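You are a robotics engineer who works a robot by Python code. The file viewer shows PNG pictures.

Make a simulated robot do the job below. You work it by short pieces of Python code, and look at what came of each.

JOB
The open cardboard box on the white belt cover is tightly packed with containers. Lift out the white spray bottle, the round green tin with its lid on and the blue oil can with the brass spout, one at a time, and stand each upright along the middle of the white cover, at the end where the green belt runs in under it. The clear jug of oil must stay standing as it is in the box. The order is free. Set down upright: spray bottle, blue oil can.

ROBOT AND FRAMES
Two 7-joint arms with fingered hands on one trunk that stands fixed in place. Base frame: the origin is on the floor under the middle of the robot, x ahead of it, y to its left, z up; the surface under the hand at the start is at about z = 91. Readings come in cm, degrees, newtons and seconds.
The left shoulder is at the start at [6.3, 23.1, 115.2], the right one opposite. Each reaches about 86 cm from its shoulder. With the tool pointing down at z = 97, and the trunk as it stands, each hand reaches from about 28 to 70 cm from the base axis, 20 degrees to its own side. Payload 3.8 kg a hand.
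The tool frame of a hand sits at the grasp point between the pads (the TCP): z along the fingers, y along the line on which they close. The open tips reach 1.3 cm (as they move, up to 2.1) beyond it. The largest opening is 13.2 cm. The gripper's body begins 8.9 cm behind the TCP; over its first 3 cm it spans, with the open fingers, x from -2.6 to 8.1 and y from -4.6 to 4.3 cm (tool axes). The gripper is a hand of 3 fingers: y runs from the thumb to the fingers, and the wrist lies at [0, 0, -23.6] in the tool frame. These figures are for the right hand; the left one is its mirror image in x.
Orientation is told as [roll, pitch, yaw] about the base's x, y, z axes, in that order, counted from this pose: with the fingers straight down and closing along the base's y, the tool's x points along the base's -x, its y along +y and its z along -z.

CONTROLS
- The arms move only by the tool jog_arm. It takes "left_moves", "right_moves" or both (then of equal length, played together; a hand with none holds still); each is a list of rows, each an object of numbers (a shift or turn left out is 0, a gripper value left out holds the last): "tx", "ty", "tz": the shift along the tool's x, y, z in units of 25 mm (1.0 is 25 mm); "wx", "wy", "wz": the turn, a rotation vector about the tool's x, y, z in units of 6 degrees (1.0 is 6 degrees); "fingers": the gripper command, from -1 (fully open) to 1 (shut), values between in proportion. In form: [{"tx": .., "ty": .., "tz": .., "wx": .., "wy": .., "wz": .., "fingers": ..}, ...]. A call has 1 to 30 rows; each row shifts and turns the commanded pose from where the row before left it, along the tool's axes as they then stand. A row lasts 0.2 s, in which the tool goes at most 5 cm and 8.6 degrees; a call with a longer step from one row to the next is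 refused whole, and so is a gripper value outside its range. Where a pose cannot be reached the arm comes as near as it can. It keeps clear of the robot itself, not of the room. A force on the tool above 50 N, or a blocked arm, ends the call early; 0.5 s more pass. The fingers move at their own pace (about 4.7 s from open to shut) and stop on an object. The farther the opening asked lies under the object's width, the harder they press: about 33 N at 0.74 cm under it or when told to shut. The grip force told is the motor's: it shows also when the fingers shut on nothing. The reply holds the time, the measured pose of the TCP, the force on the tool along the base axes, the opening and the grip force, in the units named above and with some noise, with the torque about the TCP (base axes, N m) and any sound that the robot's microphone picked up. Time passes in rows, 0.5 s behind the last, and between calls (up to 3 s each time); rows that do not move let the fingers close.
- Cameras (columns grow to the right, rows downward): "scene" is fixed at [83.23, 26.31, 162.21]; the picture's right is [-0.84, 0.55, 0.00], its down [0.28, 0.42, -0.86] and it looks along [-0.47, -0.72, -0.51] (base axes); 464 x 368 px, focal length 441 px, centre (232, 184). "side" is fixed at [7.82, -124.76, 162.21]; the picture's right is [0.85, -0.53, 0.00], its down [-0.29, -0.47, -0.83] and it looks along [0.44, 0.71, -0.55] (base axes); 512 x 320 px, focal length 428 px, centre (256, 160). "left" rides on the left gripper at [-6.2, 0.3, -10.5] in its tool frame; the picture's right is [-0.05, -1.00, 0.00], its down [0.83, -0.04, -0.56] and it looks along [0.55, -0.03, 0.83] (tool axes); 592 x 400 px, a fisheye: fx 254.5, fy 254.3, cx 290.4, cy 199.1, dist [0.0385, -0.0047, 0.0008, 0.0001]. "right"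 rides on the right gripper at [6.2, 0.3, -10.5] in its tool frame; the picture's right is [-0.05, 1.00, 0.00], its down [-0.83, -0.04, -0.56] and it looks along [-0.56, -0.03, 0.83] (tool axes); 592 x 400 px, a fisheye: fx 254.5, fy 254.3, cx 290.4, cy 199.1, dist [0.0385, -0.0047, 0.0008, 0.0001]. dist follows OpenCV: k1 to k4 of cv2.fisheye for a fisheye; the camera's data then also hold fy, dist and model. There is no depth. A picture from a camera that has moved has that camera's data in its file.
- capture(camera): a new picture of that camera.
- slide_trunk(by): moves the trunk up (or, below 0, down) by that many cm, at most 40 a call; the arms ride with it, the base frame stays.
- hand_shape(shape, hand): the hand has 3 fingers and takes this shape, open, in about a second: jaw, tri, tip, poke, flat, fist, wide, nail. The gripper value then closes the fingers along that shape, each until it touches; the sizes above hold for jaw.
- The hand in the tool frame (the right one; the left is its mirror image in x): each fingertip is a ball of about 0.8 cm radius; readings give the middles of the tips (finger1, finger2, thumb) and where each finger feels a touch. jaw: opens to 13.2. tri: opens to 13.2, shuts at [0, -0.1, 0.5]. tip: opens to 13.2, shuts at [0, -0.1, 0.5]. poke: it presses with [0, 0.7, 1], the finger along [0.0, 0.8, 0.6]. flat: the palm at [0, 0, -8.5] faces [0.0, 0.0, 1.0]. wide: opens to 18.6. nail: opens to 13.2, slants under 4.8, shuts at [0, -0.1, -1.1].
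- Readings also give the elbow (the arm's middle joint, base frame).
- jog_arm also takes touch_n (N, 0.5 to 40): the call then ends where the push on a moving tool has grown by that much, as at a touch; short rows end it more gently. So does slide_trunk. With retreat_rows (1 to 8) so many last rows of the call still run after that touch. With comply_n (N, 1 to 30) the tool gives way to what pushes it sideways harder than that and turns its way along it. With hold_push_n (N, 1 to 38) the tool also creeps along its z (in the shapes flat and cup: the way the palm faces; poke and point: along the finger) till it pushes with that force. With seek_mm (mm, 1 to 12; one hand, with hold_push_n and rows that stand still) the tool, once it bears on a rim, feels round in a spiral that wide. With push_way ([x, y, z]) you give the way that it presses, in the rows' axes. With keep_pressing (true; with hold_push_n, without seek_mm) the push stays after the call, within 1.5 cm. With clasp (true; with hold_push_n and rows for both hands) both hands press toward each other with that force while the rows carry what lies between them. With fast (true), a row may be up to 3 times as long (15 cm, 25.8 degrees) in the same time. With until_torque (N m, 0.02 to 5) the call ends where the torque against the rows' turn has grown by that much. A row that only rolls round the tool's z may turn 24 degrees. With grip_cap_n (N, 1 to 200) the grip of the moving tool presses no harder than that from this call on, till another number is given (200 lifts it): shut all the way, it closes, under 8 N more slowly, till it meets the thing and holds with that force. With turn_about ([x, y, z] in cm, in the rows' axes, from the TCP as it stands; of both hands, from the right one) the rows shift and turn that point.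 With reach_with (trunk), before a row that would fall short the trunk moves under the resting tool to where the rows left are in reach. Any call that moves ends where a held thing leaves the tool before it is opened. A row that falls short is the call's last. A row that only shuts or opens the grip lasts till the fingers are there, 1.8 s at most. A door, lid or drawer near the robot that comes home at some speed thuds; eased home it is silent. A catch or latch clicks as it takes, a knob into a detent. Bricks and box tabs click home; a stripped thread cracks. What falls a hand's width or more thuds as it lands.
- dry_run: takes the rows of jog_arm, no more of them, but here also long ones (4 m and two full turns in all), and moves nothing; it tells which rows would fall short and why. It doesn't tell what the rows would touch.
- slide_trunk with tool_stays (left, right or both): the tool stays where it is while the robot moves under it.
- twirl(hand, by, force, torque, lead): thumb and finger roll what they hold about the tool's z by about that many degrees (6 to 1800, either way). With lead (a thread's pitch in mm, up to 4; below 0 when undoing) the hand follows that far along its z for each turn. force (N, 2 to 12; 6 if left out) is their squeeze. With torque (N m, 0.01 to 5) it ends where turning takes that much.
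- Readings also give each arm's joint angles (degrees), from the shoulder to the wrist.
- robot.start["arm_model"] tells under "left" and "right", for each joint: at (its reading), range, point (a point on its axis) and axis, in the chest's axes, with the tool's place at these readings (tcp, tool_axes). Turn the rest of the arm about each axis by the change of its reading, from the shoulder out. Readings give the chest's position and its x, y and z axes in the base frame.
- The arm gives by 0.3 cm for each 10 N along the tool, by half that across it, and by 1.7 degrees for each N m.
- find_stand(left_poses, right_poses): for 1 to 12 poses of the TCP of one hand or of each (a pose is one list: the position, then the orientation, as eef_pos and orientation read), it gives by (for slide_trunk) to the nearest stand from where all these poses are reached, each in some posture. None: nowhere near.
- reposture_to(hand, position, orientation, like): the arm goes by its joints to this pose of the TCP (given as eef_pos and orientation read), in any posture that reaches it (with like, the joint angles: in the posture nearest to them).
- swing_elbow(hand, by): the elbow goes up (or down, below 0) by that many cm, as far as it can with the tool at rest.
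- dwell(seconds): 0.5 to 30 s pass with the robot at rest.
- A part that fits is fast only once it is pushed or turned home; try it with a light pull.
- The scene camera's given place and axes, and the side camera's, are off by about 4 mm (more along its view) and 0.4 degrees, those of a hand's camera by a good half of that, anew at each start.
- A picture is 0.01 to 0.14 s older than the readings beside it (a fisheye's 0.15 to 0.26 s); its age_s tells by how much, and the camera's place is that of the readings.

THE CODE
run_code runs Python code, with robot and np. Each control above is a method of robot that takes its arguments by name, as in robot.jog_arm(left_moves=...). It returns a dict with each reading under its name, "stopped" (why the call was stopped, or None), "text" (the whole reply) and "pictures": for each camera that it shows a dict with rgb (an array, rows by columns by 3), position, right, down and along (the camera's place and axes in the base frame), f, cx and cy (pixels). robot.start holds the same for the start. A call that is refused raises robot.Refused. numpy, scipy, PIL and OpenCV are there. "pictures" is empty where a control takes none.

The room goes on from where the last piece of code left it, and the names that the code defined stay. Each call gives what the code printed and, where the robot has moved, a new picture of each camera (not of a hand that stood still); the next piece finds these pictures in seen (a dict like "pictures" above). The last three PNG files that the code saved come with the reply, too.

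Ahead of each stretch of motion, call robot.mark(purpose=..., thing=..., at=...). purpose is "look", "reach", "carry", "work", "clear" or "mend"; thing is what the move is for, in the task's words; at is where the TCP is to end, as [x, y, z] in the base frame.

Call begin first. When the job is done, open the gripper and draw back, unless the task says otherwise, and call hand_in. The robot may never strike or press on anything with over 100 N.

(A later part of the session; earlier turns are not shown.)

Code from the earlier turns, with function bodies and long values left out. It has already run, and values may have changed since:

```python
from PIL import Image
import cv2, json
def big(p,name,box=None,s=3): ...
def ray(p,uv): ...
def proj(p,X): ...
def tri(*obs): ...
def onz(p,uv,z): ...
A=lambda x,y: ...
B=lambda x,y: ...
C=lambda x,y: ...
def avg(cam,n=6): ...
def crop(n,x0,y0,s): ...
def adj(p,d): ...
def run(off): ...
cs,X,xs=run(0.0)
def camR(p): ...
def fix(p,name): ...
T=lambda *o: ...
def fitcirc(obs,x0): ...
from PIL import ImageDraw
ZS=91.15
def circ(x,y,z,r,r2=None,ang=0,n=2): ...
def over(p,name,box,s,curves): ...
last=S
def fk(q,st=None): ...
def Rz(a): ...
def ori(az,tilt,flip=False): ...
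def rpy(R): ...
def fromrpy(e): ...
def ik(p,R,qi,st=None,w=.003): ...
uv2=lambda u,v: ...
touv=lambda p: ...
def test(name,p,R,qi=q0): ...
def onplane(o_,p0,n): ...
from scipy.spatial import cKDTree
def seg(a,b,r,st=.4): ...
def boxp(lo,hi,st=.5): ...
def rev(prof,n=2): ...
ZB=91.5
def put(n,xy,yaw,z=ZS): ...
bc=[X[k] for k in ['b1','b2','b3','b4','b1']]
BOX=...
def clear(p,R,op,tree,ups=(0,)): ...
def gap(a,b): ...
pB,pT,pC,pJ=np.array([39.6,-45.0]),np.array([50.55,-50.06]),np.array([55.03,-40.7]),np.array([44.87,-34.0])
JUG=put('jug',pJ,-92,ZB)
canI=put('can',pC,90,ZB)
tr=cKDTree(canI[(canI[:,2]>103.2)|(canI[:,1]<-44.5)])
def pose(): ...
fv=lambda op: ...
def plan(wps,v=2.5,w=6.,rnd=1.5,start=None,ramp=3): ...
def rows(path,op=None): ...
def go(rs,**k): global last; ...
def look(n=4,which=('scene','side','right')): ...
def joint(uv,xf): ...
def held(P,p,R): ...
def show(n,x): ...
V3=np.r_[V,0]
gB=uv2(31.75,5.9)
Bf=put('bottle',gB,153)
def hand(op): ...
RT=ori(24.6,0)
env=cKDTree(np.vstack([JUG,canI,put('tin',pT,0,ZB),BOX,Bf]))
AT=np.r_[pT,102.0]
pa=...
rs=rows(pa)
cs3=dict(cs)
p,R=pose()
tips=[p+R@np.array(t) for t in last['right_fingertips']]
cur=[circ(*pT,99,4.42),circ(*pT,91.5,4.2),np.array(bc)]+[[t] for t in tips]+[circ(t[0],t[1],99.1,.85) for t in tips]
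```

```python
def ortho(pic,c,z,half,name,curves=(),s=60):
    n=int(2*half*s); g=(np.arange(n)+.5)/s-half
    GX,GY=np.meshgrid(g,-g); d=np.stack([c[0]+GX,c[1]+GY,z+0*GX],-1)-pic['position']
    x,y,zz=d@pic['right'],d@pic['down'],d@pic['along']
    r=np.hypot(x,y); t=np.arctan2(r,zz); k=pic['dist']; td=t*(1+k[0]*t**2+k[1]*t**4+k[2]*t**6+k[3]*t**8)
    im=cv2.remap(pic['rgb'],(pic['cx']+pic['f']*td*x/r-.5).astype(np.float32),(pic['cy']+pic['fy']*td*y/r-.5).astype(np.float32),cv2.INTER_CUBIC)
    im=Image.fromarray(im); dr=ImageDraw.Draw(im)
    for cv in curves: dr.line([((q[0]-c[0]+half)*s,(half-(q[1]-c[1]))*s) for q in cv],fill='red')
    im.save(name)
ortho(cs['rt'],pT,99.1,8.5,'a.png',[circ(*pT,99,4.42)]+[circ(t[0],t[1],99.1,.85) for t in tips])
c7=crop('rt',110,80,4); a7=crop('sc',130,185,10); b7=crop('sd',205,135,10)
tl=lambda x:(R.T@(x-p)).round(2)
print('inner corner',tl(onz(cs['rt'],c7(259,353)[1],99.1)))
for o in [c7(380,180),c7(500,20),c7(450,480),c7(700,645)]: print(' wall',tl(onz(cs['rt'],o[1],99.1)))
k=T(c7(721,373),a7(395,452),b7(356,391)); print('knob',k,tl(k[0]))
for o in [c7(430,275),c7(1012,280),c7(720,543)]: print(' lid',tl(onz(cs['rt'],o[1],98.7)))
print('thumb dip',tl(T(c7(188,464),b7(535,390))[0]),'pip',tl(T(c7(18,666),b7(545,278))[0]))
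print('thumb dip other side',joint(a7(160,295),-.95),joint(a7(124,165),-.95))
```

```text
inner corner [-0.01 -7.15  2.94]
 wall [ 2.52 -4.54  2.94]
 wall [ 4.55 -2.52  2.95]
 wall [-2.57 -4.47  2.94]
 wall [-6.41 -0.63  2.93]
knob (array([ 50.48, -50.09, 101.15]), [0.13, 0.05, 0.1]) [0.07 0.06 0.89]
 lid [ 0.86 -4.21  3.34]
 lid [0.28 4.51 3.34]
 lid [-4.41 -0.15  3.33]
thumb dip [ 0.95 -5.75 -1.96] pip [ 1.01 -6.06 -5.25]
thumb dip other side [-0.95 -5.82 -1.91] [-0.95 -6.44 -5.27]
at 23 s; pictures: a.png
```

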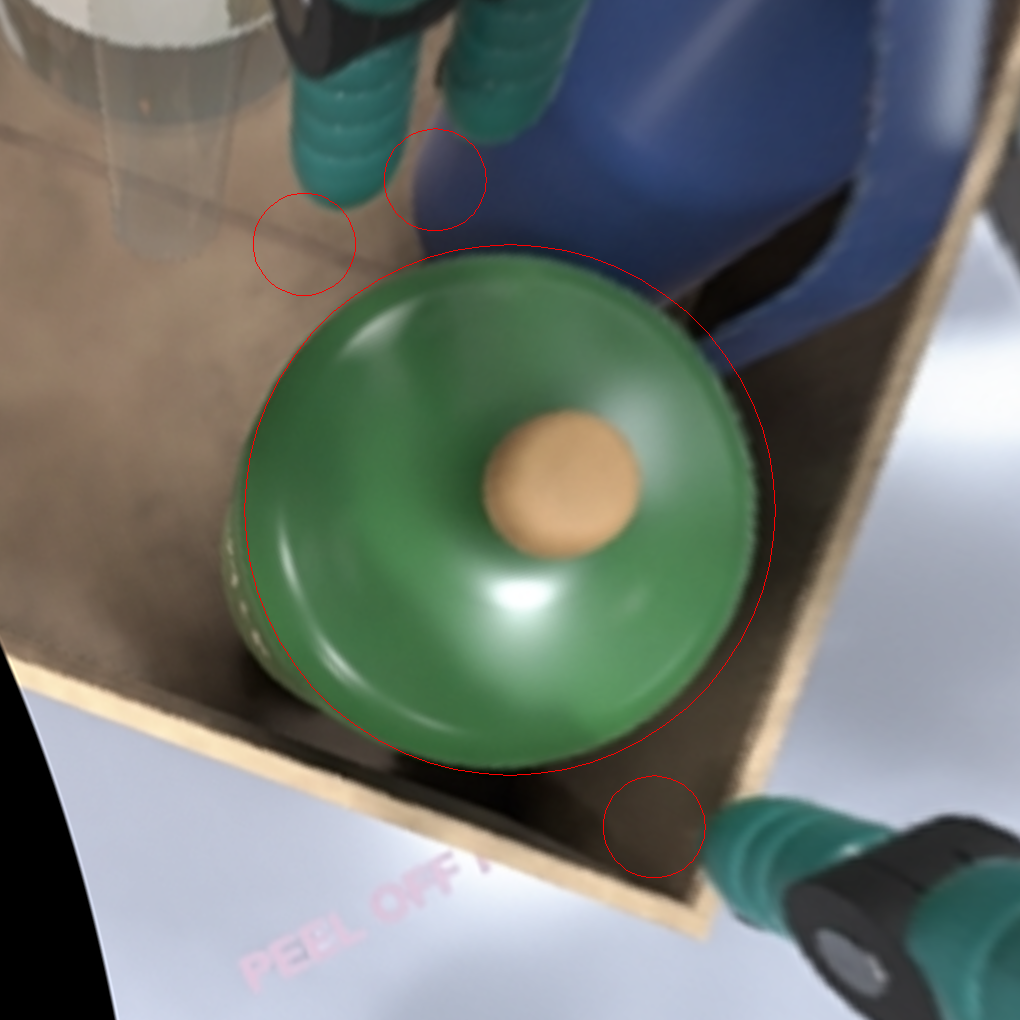

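```python
p,R=pose(); q=p+R[:,1]*.3; 
pa=plan([(np.r_[q[:2],100.8],RT),(np.r_[q[:2],95.5],RT)],v=.5,ramp=1.5,rnd=.5)
go(rows(pa),touch_n=5)
```

```text
t: 26.3
right_eef_pos: [50.37, -49.86, 95.5]
right_orientation: [0.2, 0.1, 24.3]
right_wrist_force: [0.0, 0.3, 0.0]
right_ft_torque: [0.0, 0.01, -0.03]
right_opening: 9.3
right_grasp_force: 0.0
right_shape: jaw
right_fingertips: [[1.25, 5.51, 0.52], [-1.18, 5.57, 0.52], [0.03, -5.78, 0.4]]
right_joint angles: [-35.9, 138.0, 29.6, 70.2, -45.1, 69.9, 62.3]
right_elbow: [21.86, -46.21, 127.37]
right joints allow a turn about the tool's z of: [110.0, -240.0]
trunk travel left (down, up): [-42.3, 5.8]
chest position: [2.31, -0.11, 112.72] 
stopped: None
at 26 s; pictures: scene, right, side
```

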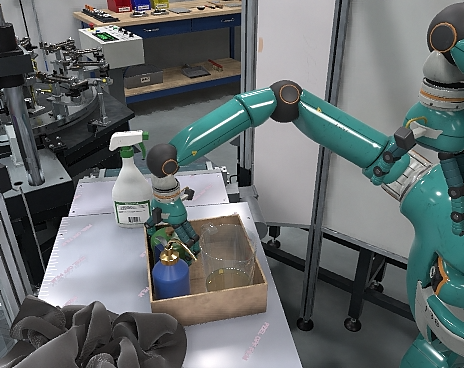

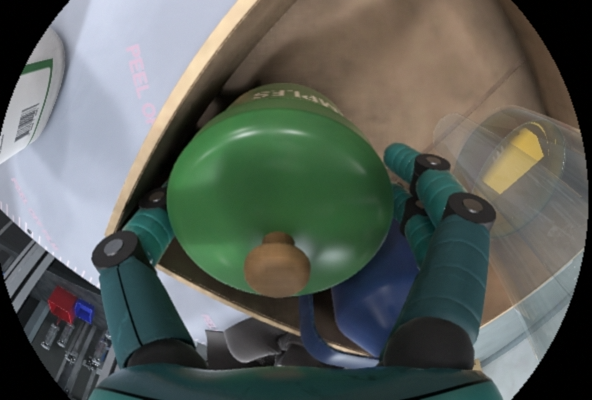

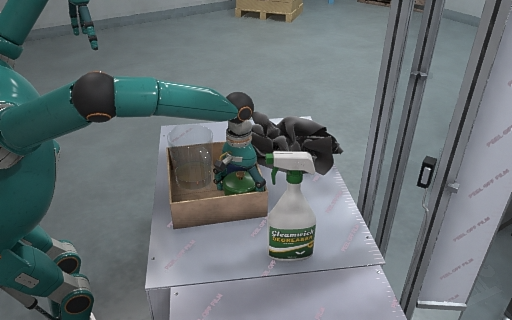

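```python
go([dict(ty=-.06,fingers=1),dict(fingers=1),dict(fingers=1),dict(fingers=1),dict(fingers=1)],grip_cap_n=28)
```

```text
t: 27.8
right_eef_pos: [50.6, -49.89, 95.4]
right_orientation: [0.2, 0.1, 24.3]
right_wrist_force: [0.5, -0.7, 0.1]
right_mean force: [0.17, -0.27, 0.27]
right_ft_torque: [0.04, 0.02, 0.0]
right_opening: 7.76
right_grasp_force: 27.7
right_shape: jaw
right_fingertips: [[1.23, 4.6, 0.43], [-1.25, 4.54, 0.46], [-0.04, -5.01, 0.36]]
right_touch: [[1.02, 4.06, 0.51], [-1.0, 3.94, 0.5], [0.05, -4.45, 0.4]]
right_joint angles: [-36.4, 138.2, 29.7, 69.7, -44.8, 69.8, 62.0]
right_elbow: [22.1, -46.2, 127.76]
right joints allow a turn about the tool's z of: [120.0, -240.0]
trunk travel left (down, up): [-42.3, 5.8]
chest position: [2.32, -0.12, 112.72]
heard: pop 
stopped: None
at 28 s; pictures: scene, right, side
```

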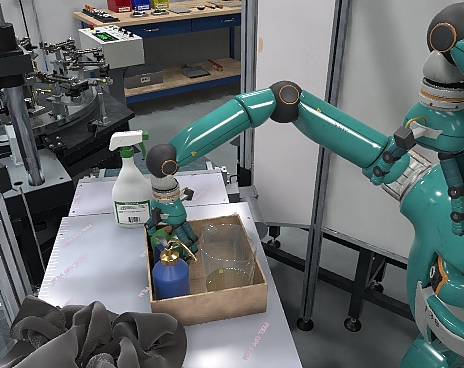

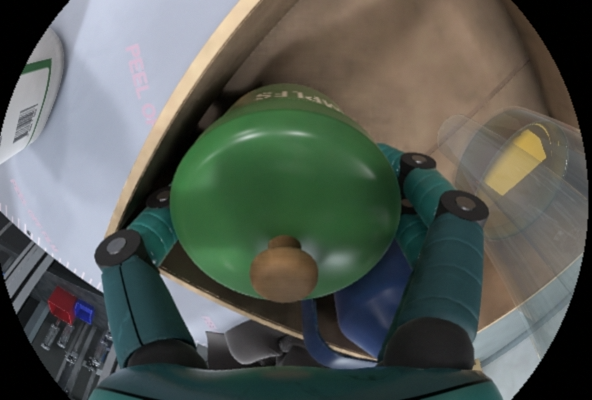

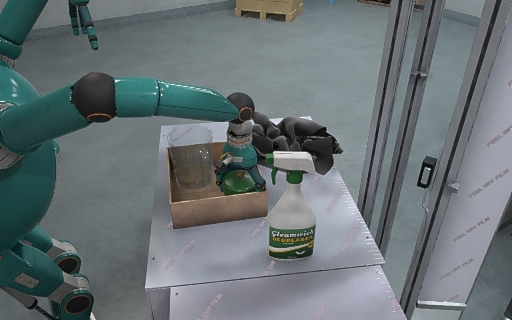

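```python
look(); cs4=dict(cs); p,R=pose()
cur=[circ(*pT,98.6,4.42),circ(*pT,97,4.42),circ(*pT,91.5,4.3),[[50.5,-50.07,101.15]]]
over(cs['rt'],'a.png',(130,60,450,320),4,cur)
def side_by(pics,box,s,name):
    ims=[Image.fromarray(q['rgb']).crop(box) for q in pics]; w,h=ims[0].size
    o=Image.new('RGB',(w*s*len(ims),h*s))
    for i,im in enumerate(ims): o.paste(im.resize((w*s,h*s),Image.LANCZOS),(i*w*s,0))
    o.save(name)
side_by([cs3['sd'],cs['sd']],(215,160,270,205),12,'b.png'); side_by([cs3['sc'],cs['sc']],(142,215,200,270),12,'c.png')
```

```text
at 28 s; pictures: a.png, b.png, c.png
```

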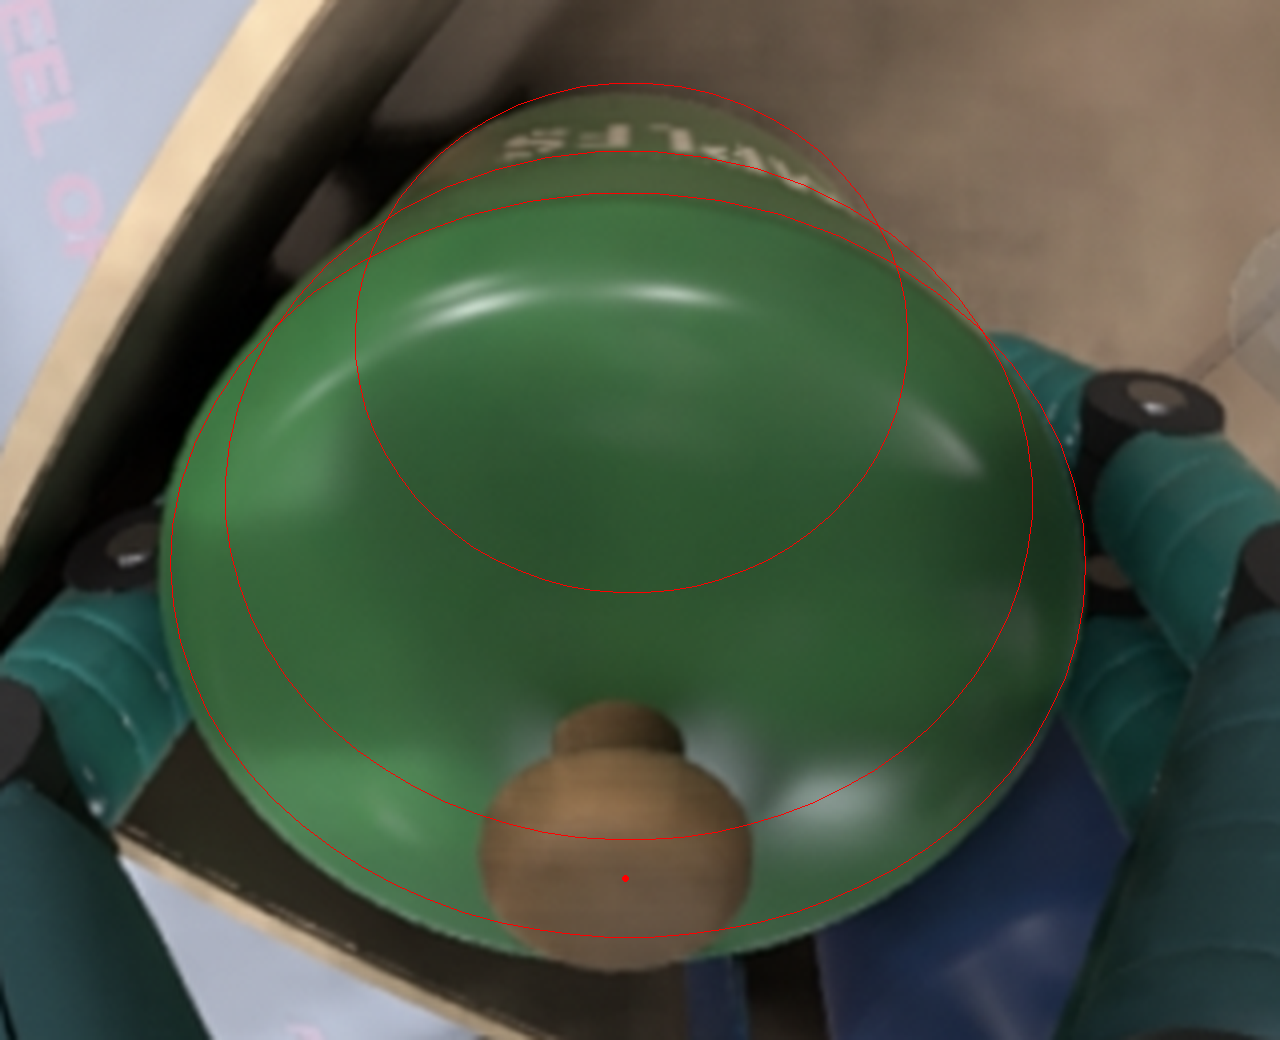

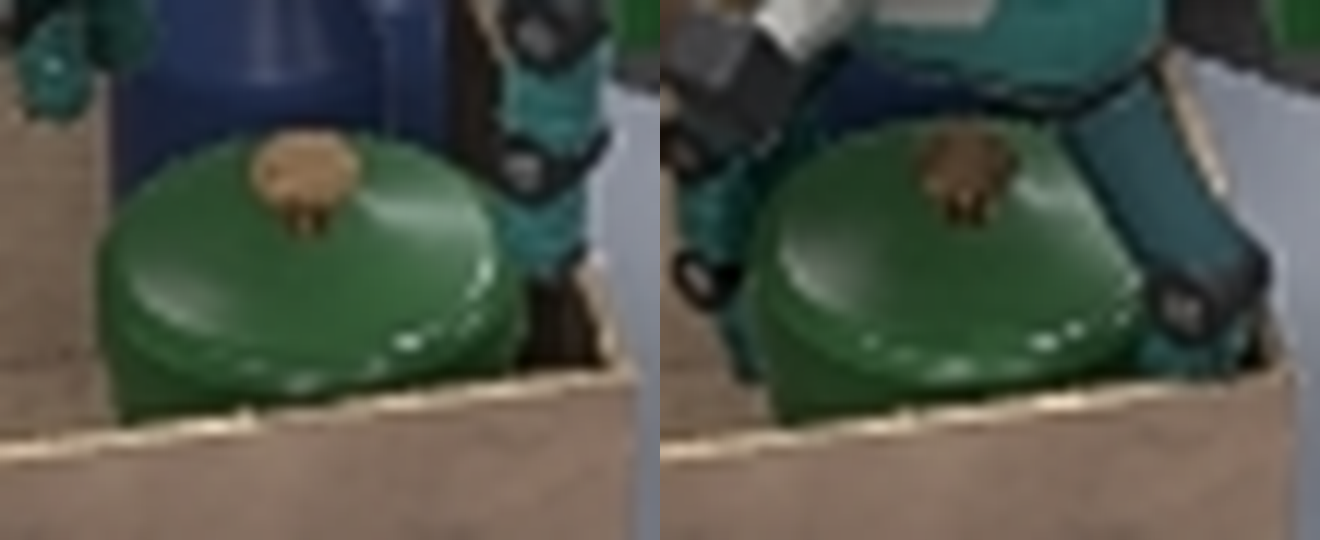

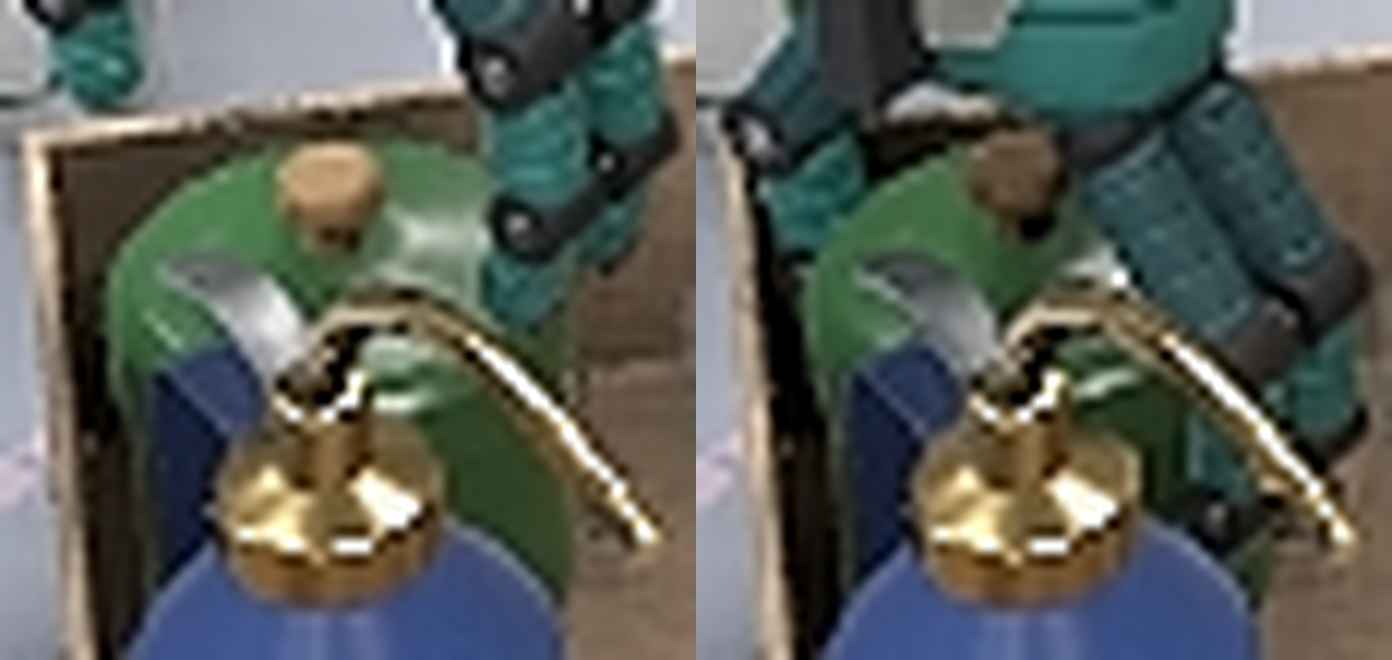

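```python
pg,Rg=pose(); gT=uv2(19.5,5.3); tb=cKDTree(Bf)
print([(a,float(clear(np.r_[gT,93],ori(a,0),10.5,tb,(0,2,4,6,8,10,12,14)))) for a in [25,15,10,0,-10]])
robot.mark(purpose='carry',thing='round green tin',at=[*map(float,gT),95.1])
go(rows(plan([(pg+[0,0,9.6],Rg)],v=1.3)))
```

```text
[(25, 1.56), (15, 1.78), (10, 1.6), (0, 1.37), (-10, 1.29)]
t: 30.3
right_eef_pos: [50.43, -50.04, 104.95]
right_orientation: [0.2, 0.1, 24.3]
right_wrist_force: [-0.6, 0.2, -2.3]
right_ft_torque: [0.0, -0.05, 0.03]
right_opening: 7.53
right_grasp_force: 28.0
right_shape: jaw
right_fingertips: [[1.14, 4.47, 0.48], [-1.25, 4.54, 0.46], [0.06, -4.89, 0.36]]
right_touch: [[0.99, 3.96, 0.46], [-1.11, 4.05, 0.51], [0.01, -4.24, 0.4]]
right_joint angles: [-27.4, 138.5, 31.1, 62.8, -45.9, 84.1, 60.9]
right_elbow: [21.09, -45.52, 129.78]
right joints allow a turn about the tool's z of: [120.0, -240.0]
trunk travel left (down, up): [-42.3, 5.8]
chest position: [2.48, -0.02, 112.68] 
stopped: None
at 30 s; pictures: scene, right, side
```

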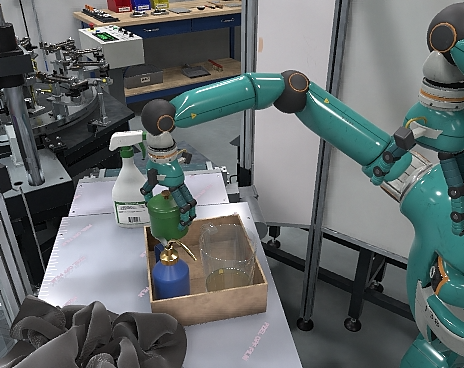

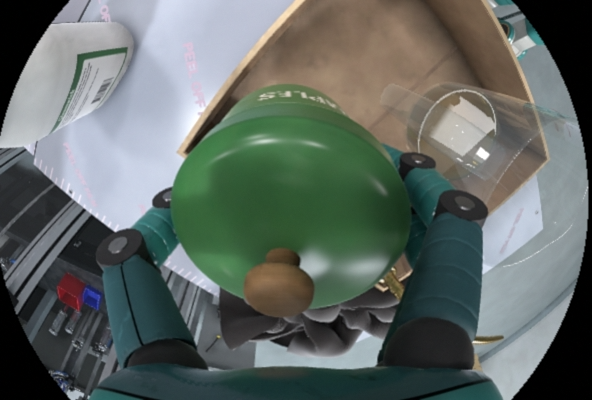

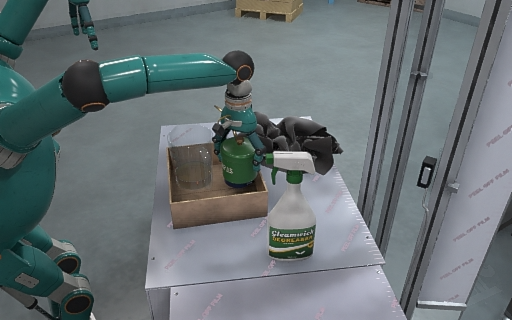

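```python
look(); cs5=dict(cs); p,R=pose()
cur=[held(c,p,R) for c in [circ(*pT,98.6,4.42),circ(*pT,91.5,4.2),np.array([[50.5,-50.07,101.15]])]]
over(cs['rt'],'a.png',(130,60,450,330),4,cur)
over(cs['sd'],'b.png',(205,110,280,200),12,cur[1:]); over(cs['sc'],'c.png',(132,165,207,255),12,cur[1:])
```

```text
at 30 s; pictures: a.png, b.png, c.png
```

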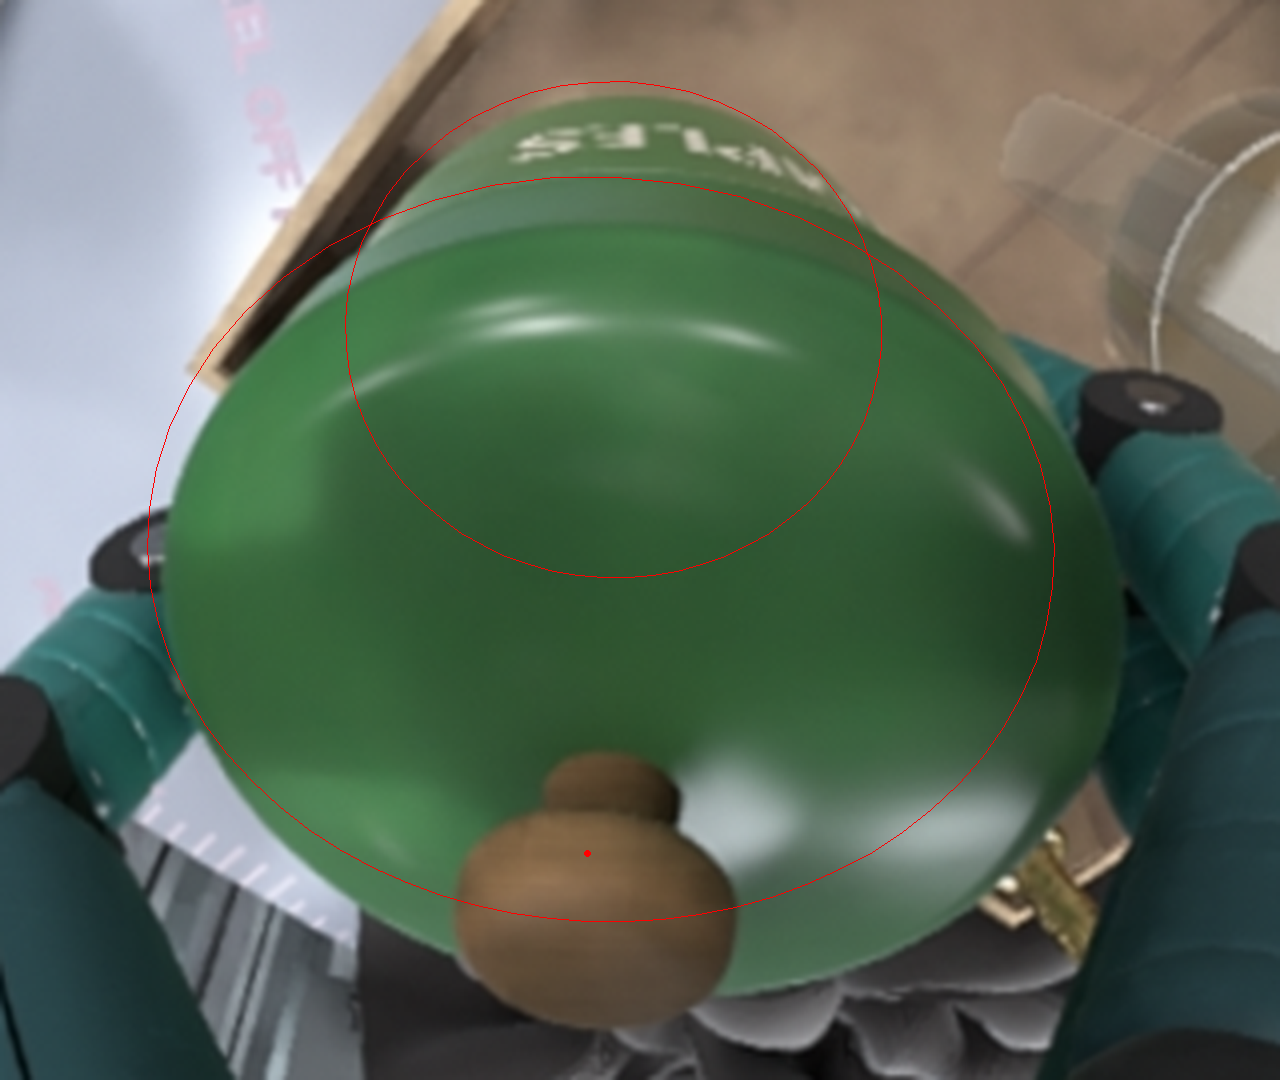

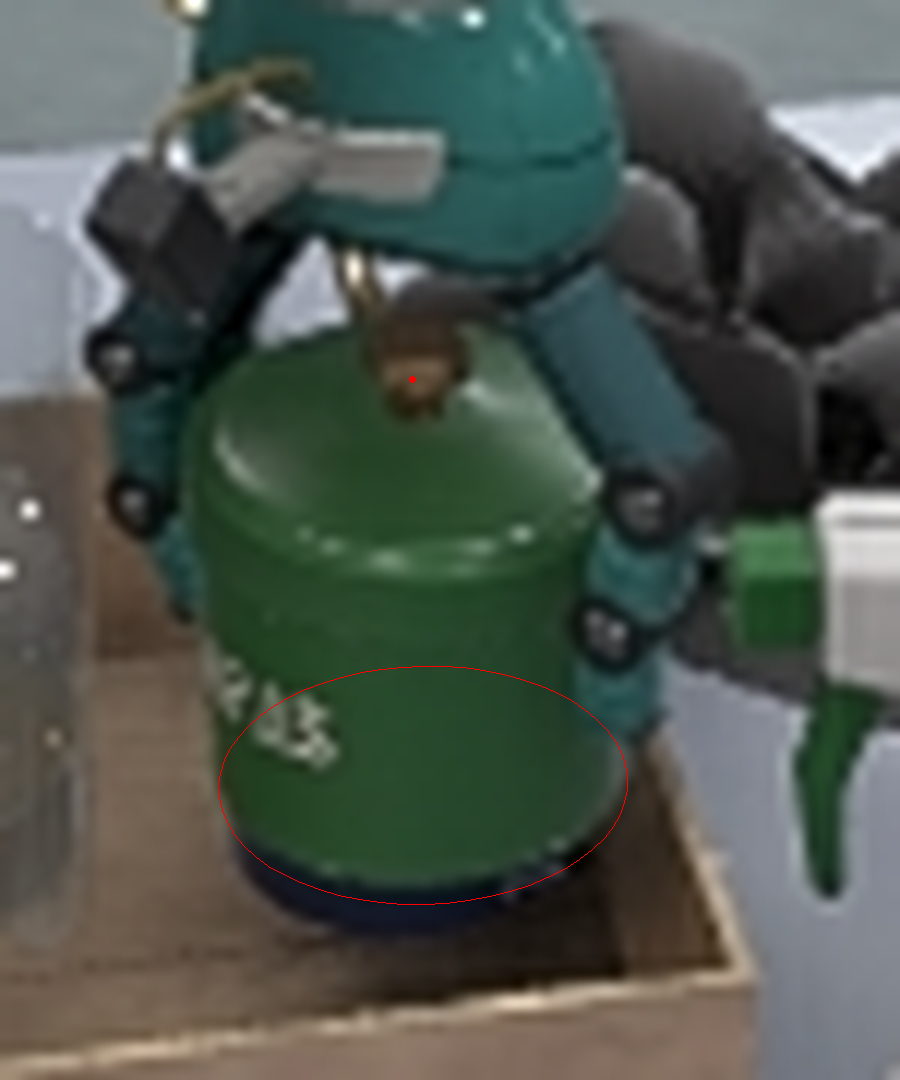

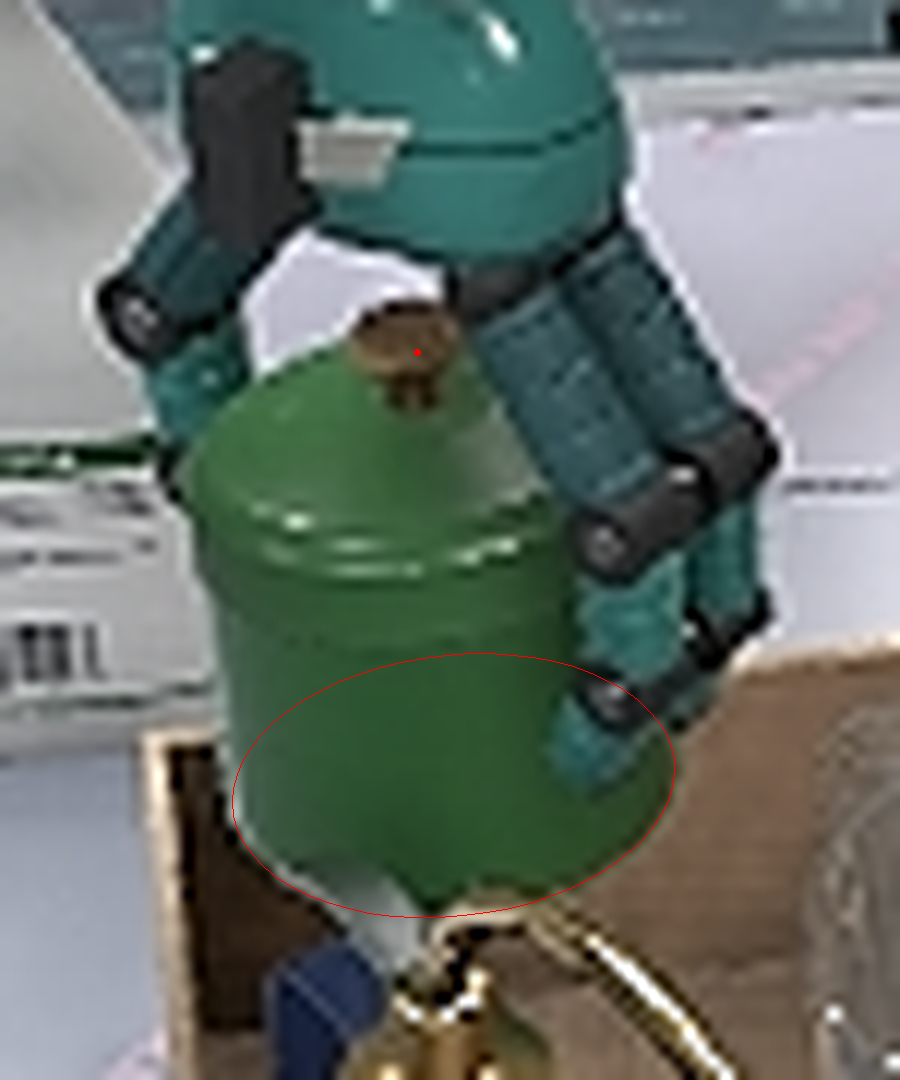

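```python
p,R=pose(); RT2=ori(15,0); PT=np.r_[gT,95.0]
pa=plan([(np.r_[uv2(19.3,13),104.7],ori(18,0)),(np.r_[uv2(19.2,5.8),101],RT2),(PT+[0,0,1.0],RT2)],v=1.8,w=5)
env=cKDTree(np.vstack([JUG,canI,BOX,Bf])); t0=put('tin',pT,0,ZB)
print([float(clear(*x,8.2,env)) for x in pa]); cl=[round(float(env.query(held(t0,*x))[0].min()),1) for x in pa]; print(cl)
assert min(cl[2:])>1
go(rows(pa),grip_cap_n=16)
if not last['stopped']:
    p,R=pose()
    go(rows([(p-[0,0,.25*i],R) for i in range(8)]),touch_n=3.5)
```

```text
[1.73, 1.78, 2.09, 2.82, 3.5, 4.61, 4.4, 4.29, 3.96, 2.96, 2.2, 2.05, 2.0, 2.05, 2.2, 1.9, 1.84, 1.81]
[1.3, 1.6, 1.9, 1.9, 1.8, 1.8, 1.8, 1.7, 1.8, 2.8, 3.7, 3.3, 3.1, 3.0, 2.8, 2.7, 2.6, 2.6]
t: 34.0
right_eef_pos: [39.98, -65.84, 96.15]
right_orientation: [-0.4, 0.0, 15.2]
right_wrist_force: [0.3, 0.1, -2.1]
right_ft_torque: [-0.03, 0.01, -0.01]
right_opening: 7.59
right_grasp_force: 16.2
right_shape: jaw
right_fingertips: [[1.14, 4.47, 0.48], [-1.25, 4.54, 0.46], [0.0, -5.02, 0.46]]
right_touch: [[0.98, 4.05, 0.47], [-0.93, 4.0, 0.49], [0.0, -4.4, 0.37]]
right_joint angles: [-22.6, 117.2, 20.1, 64.4, -57.6, 78.4, 54.1]
right_elbow: [13.33, -52.99, 123.84]
right joints allow a turn about the tool's z of: [120.0, -220.0]
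trunk travel left (down, up): [-42.3, 5.8]
chest position: [2.49, -0.02, 112.69] 
stopped: None
t: 35.8
right_eef_pos: [39.95, -65.9, 95.18]
right_orientation: [-0.4, 0.0, 15.2]
right_wrist_force: [1.3, -0.6, -1.2]
right_ft_torque: [0.0, -0.01, -0.02]
right_opening: 7.57
right_grasp_force: 15.9
right_shape: jaw
right_fingertips: [[1.14, 4.47, 0.48], [-1.25, 4.54, 0.46], [0.0, -5.02, 0.46]]
right_touch: [[1.02, 4.03, 0.5], [-0.97, 4.02, 0.5], [-0.06, -4.35, 0.36]]
right_joint angles: [-24.8, 117.9, 19.6, 64.6, -55.8, 76.2, 53.5]
right_elbow: [13.58, -52.75, 124.03]
right joints allow a turn about the tool's z of: [150.0, -220.0]
trunk travel left (down, up): [-42.4, 5.7]
chest position: [2.47, -0.01, 112.69]
stopped in row 6 (right hand): the force on the tool changed by as much as was asked; the commanded pose now lies on the row's line, as far along as the tool got 
stopped: stopped in row 6 (right hand): the force on the tool changed by as much as was asked; the commanded pose now lies on the row's line, as far along as the tool got
at 36 s; pictures: scene, right, side
```

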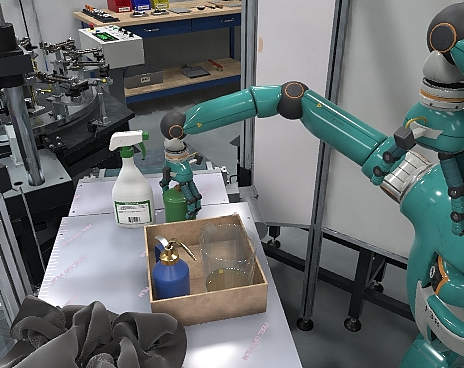

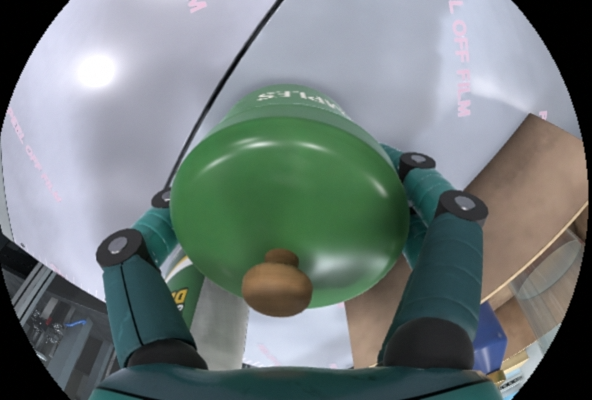

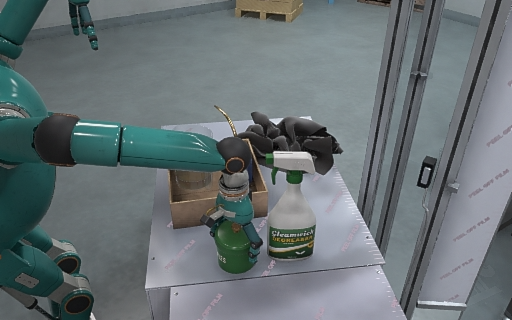

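```python
p,R=pose()
robot.mark(purpose='clear',thing='round green tin',at=p.tolist())
go([dict(tz=.04),dict(fingers=fv(10.2))])
look(); cs6=dict(cs); p,R=pose()
cur=[circ(*gT,98.25,4.42),circ(*gT,ZS,4.2),np.array([[*gT,100.8]])]
over(cs['rt'],'a.png',(130,60,450,330),4,cur)
over(cs['sd'],'b.png',(198,195,273,280),12,cur[1:]); over(cs['sc'],'c.png',(148,165,213,230),12,cur[1:])
```

```text
t: 37.3
right_eef_pos: [39.95, -65.91, 94.98]
right_orientation: [-0.5, -0.1, 15.2]
right_wrist_force: [0.5, -0.3, 0.7]
right_ft_torque: [-0.01, -0.02, -0.01]
right_opening: 10.15
right_grasp_force: 0.0
right_shape: jaw
right_fingertips: [[1.12, 5.89, 0.45], [-1.25, 5.92, 0.54], [0.01, -6.01, 0.44]]
right_joint angles: [-24.9, 117.9, 19.5, 64.7, -55.8, 75.9, 53.6]
right_elbow: [13.58, -52.75, 124.03]
right joints allow a turn about the tool's z of: [150.0, -220.0]
trunk travel left (down, up): [-42.4, 5.7]
chest position: [2.47, -0.01, 112.69] 
stopped: None
at 37 s; pictures: scene, right, side, a.png, b.png, c.png
```

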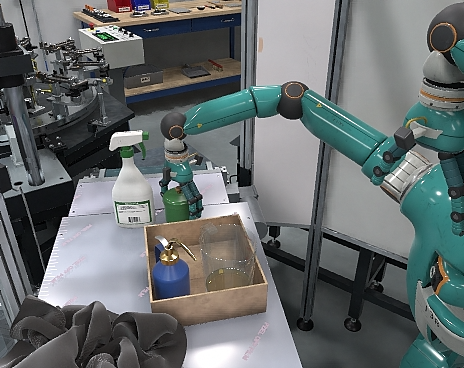

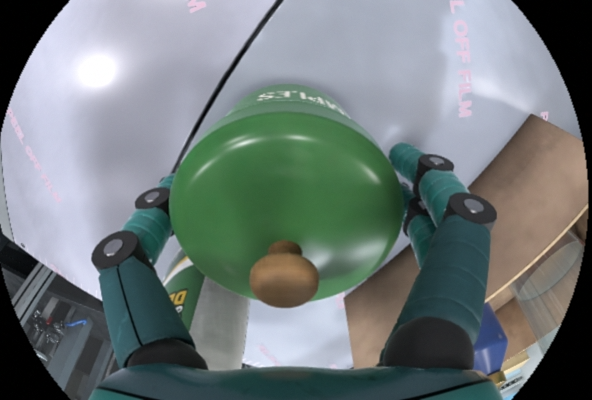

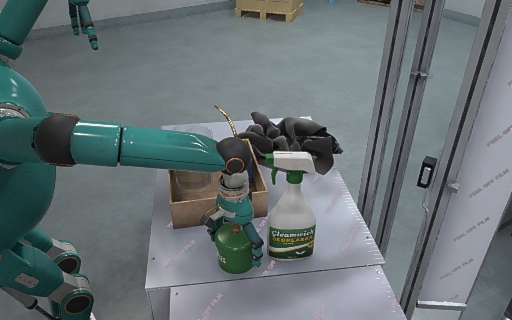

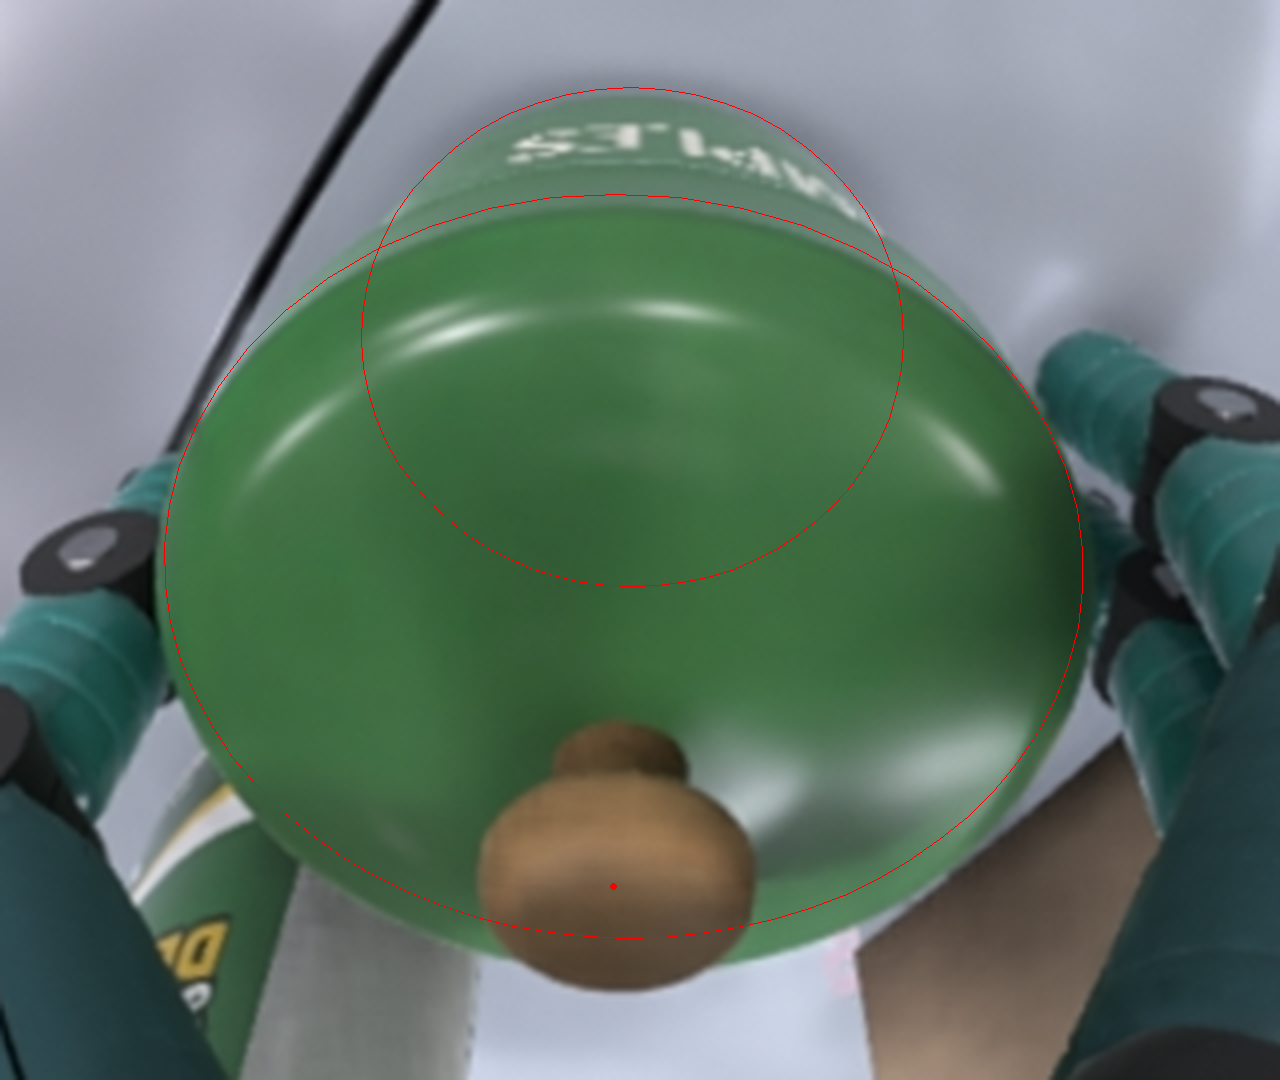

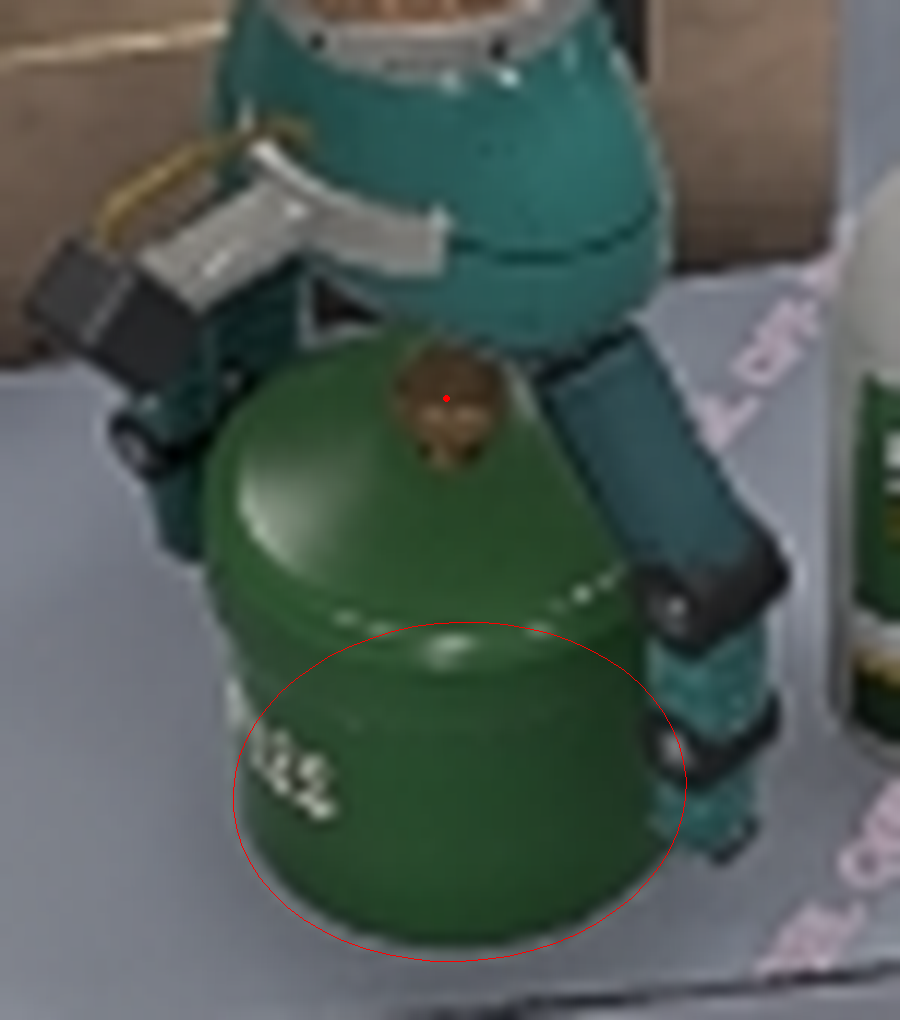

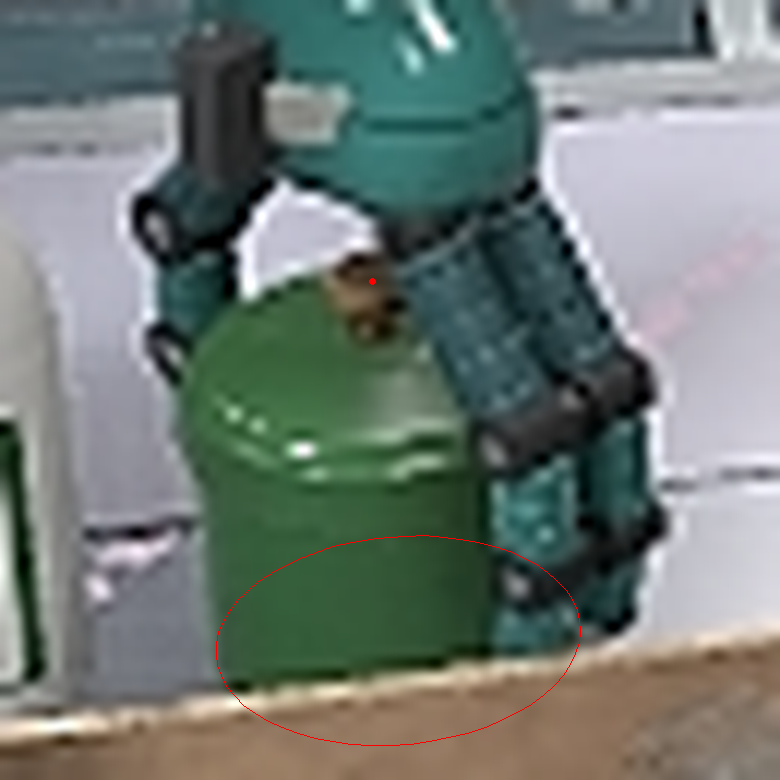

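```python
p,R=pose()
robot.mark(purpose='mend',thing='lid of the round green tin',at=(p-[0,0,2.3]).tolist())
zs=[0,.5,1.0,1.4,1.7,1.9,2.05,2.2,2.35,2.5,2.65,2.8]
go(rows([(p-[0,0,z],R) for z in zs]),touch_n=22)
```

```text
t: 39.8
right_eef_pos: [40.15, -65.95, 92.37]
right_orientation: [-0.4, -0.3, 15.3]
right_wrist_force: [-1.4, -1.1, 7.7]
right_ft_torque: [0.1, -0.03, 0.0]
right_opening: 10.18
right_grasp_force: 0.2
right_shape: jaw
right_fingertips: [[1.12, 5.89, 0.45], [-1.25, 5.92, 0.54], [-0.01, -6.03, 0.39]]
right_touch: [[1.01, 4.42, -5.86], [-0.95, 6.18, 1.45], [0.06, -4.58, -5.62]]
right_joint angles: [-31.5, 120.1, 19.2, 64.6, -50.7, 70.4, 51.6]
right_elbow: [14.38, -52.72, 124.18]
right joints allow a turn about the tool's z of: [150.0, -220.0]
trunk travel left (down, up): [-42.4, 5.7]
chest position: [2.34, 0.04, 112.65]
heard: snap 
stopped: None
at 40 s; pictures: scene, right, side
```

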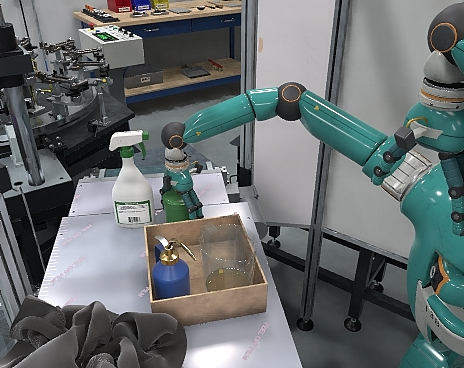

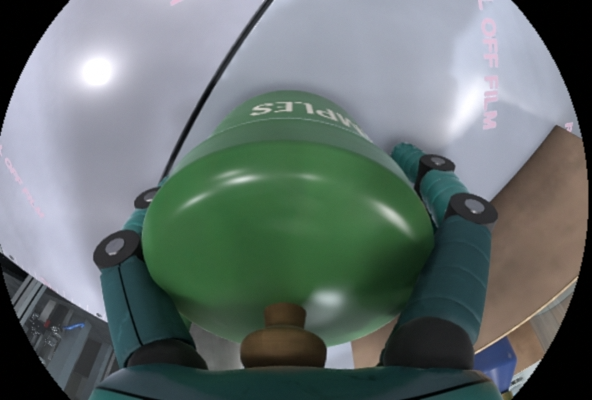

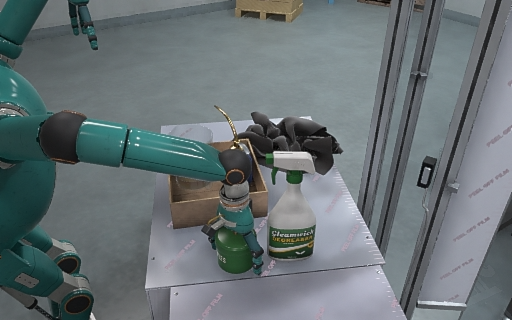

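```python
look(); cs7=dict(cs)
Tf=put('tin',gT,0)
cur=[circ(*pC,102.4,1.95),circ(*pC,101.2,1.95),circ(*pC,98.6,3.87)]
over(cs3['rt'],'a.png',(290,160,450,320),6,cur); over(cs['sd'],'b.png',(210,130,265,185),14,cur); over(cs['sc'],'c.png',(145,232,205,300),12,cur)
envB=cKDTree(np.vstack([Bf,Tf,BOX,JUG]))
for u,v in [(25.2,13.7),(24.7,13.7),(24.2,13.7)]:
    g=uv2(u,v)
    for rot in [45,55,65]:
        Cf=put('can',g,90+rot)
        print(u,v,rot,'gaps',gap(Bf,Cf),gap(Tf,Cf),gap(Cf[Cf[:,2]<101],BOX),[(t,float(clear(np.r_[g,101.7],ori(-72+rot,t,True),5.6,envB,(0,3,6,9,12)))) for t in [0,5]])
envJ=cKDTree(np.vstack([JUG,BOX]))
print([(az,float(clear(np.r_[pC,102],ori(az,0,True),5.8,envJ,(0,2,4,6))),float(clear(np.r_[pC,102],ori(az,0,True),3.8,tr)),float(clear(np.r_[pC,102],ori(az,0,True),5.8,tr,(0,2,4,6,8,10)))) for az in [-90,-80,-72,-65]])
```

```text
25.2 13.7 45 gaps 2.04 1.86 1.06 [(0, -0.25), (5, -0.22)]
25.2 13.7 55 gaps 2.06 1.87 1.06 [(0, 0.02), (5, -0.06)]
25.2 13.7 65 gaps 2.05 1.88 1.06 [(0, -0.26), (5, -0.15)]
24.7 13.7 45 gaps 2.08 1.6 1.03 [(0, -0.19), (5, 0.05)]
24.7 13.7 55 gaps 2.3 1.6 1.02 [(0, 0.0), (5, -0.08)]
24.7 13.7 65 gaps 2.29 1.61 1.02 [(0, 0.03), (5, 0.27)]
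24.2 13.7 45 gaps 2.15 1.35 0.98 [(0, 0.11), (5, 0.45)]
24.2 13.7 55 gaps 2.55 1.34 0.99 [(0, -0.02), (5, -0.04)]
24.2 13.7 65 gaps 2.56 1.34 0.99 [(0, 0.42), (5, 0.26)]
[(-90, 0.42, 1.93, 2.03), (-80, 1.05, 1.72, 1.97), (-72, 1.7, 1.5, 1.74), (-65, 2.14, 1.27, 1.43)]
at 40 s; pictures: a.png, b.png, c.png
```

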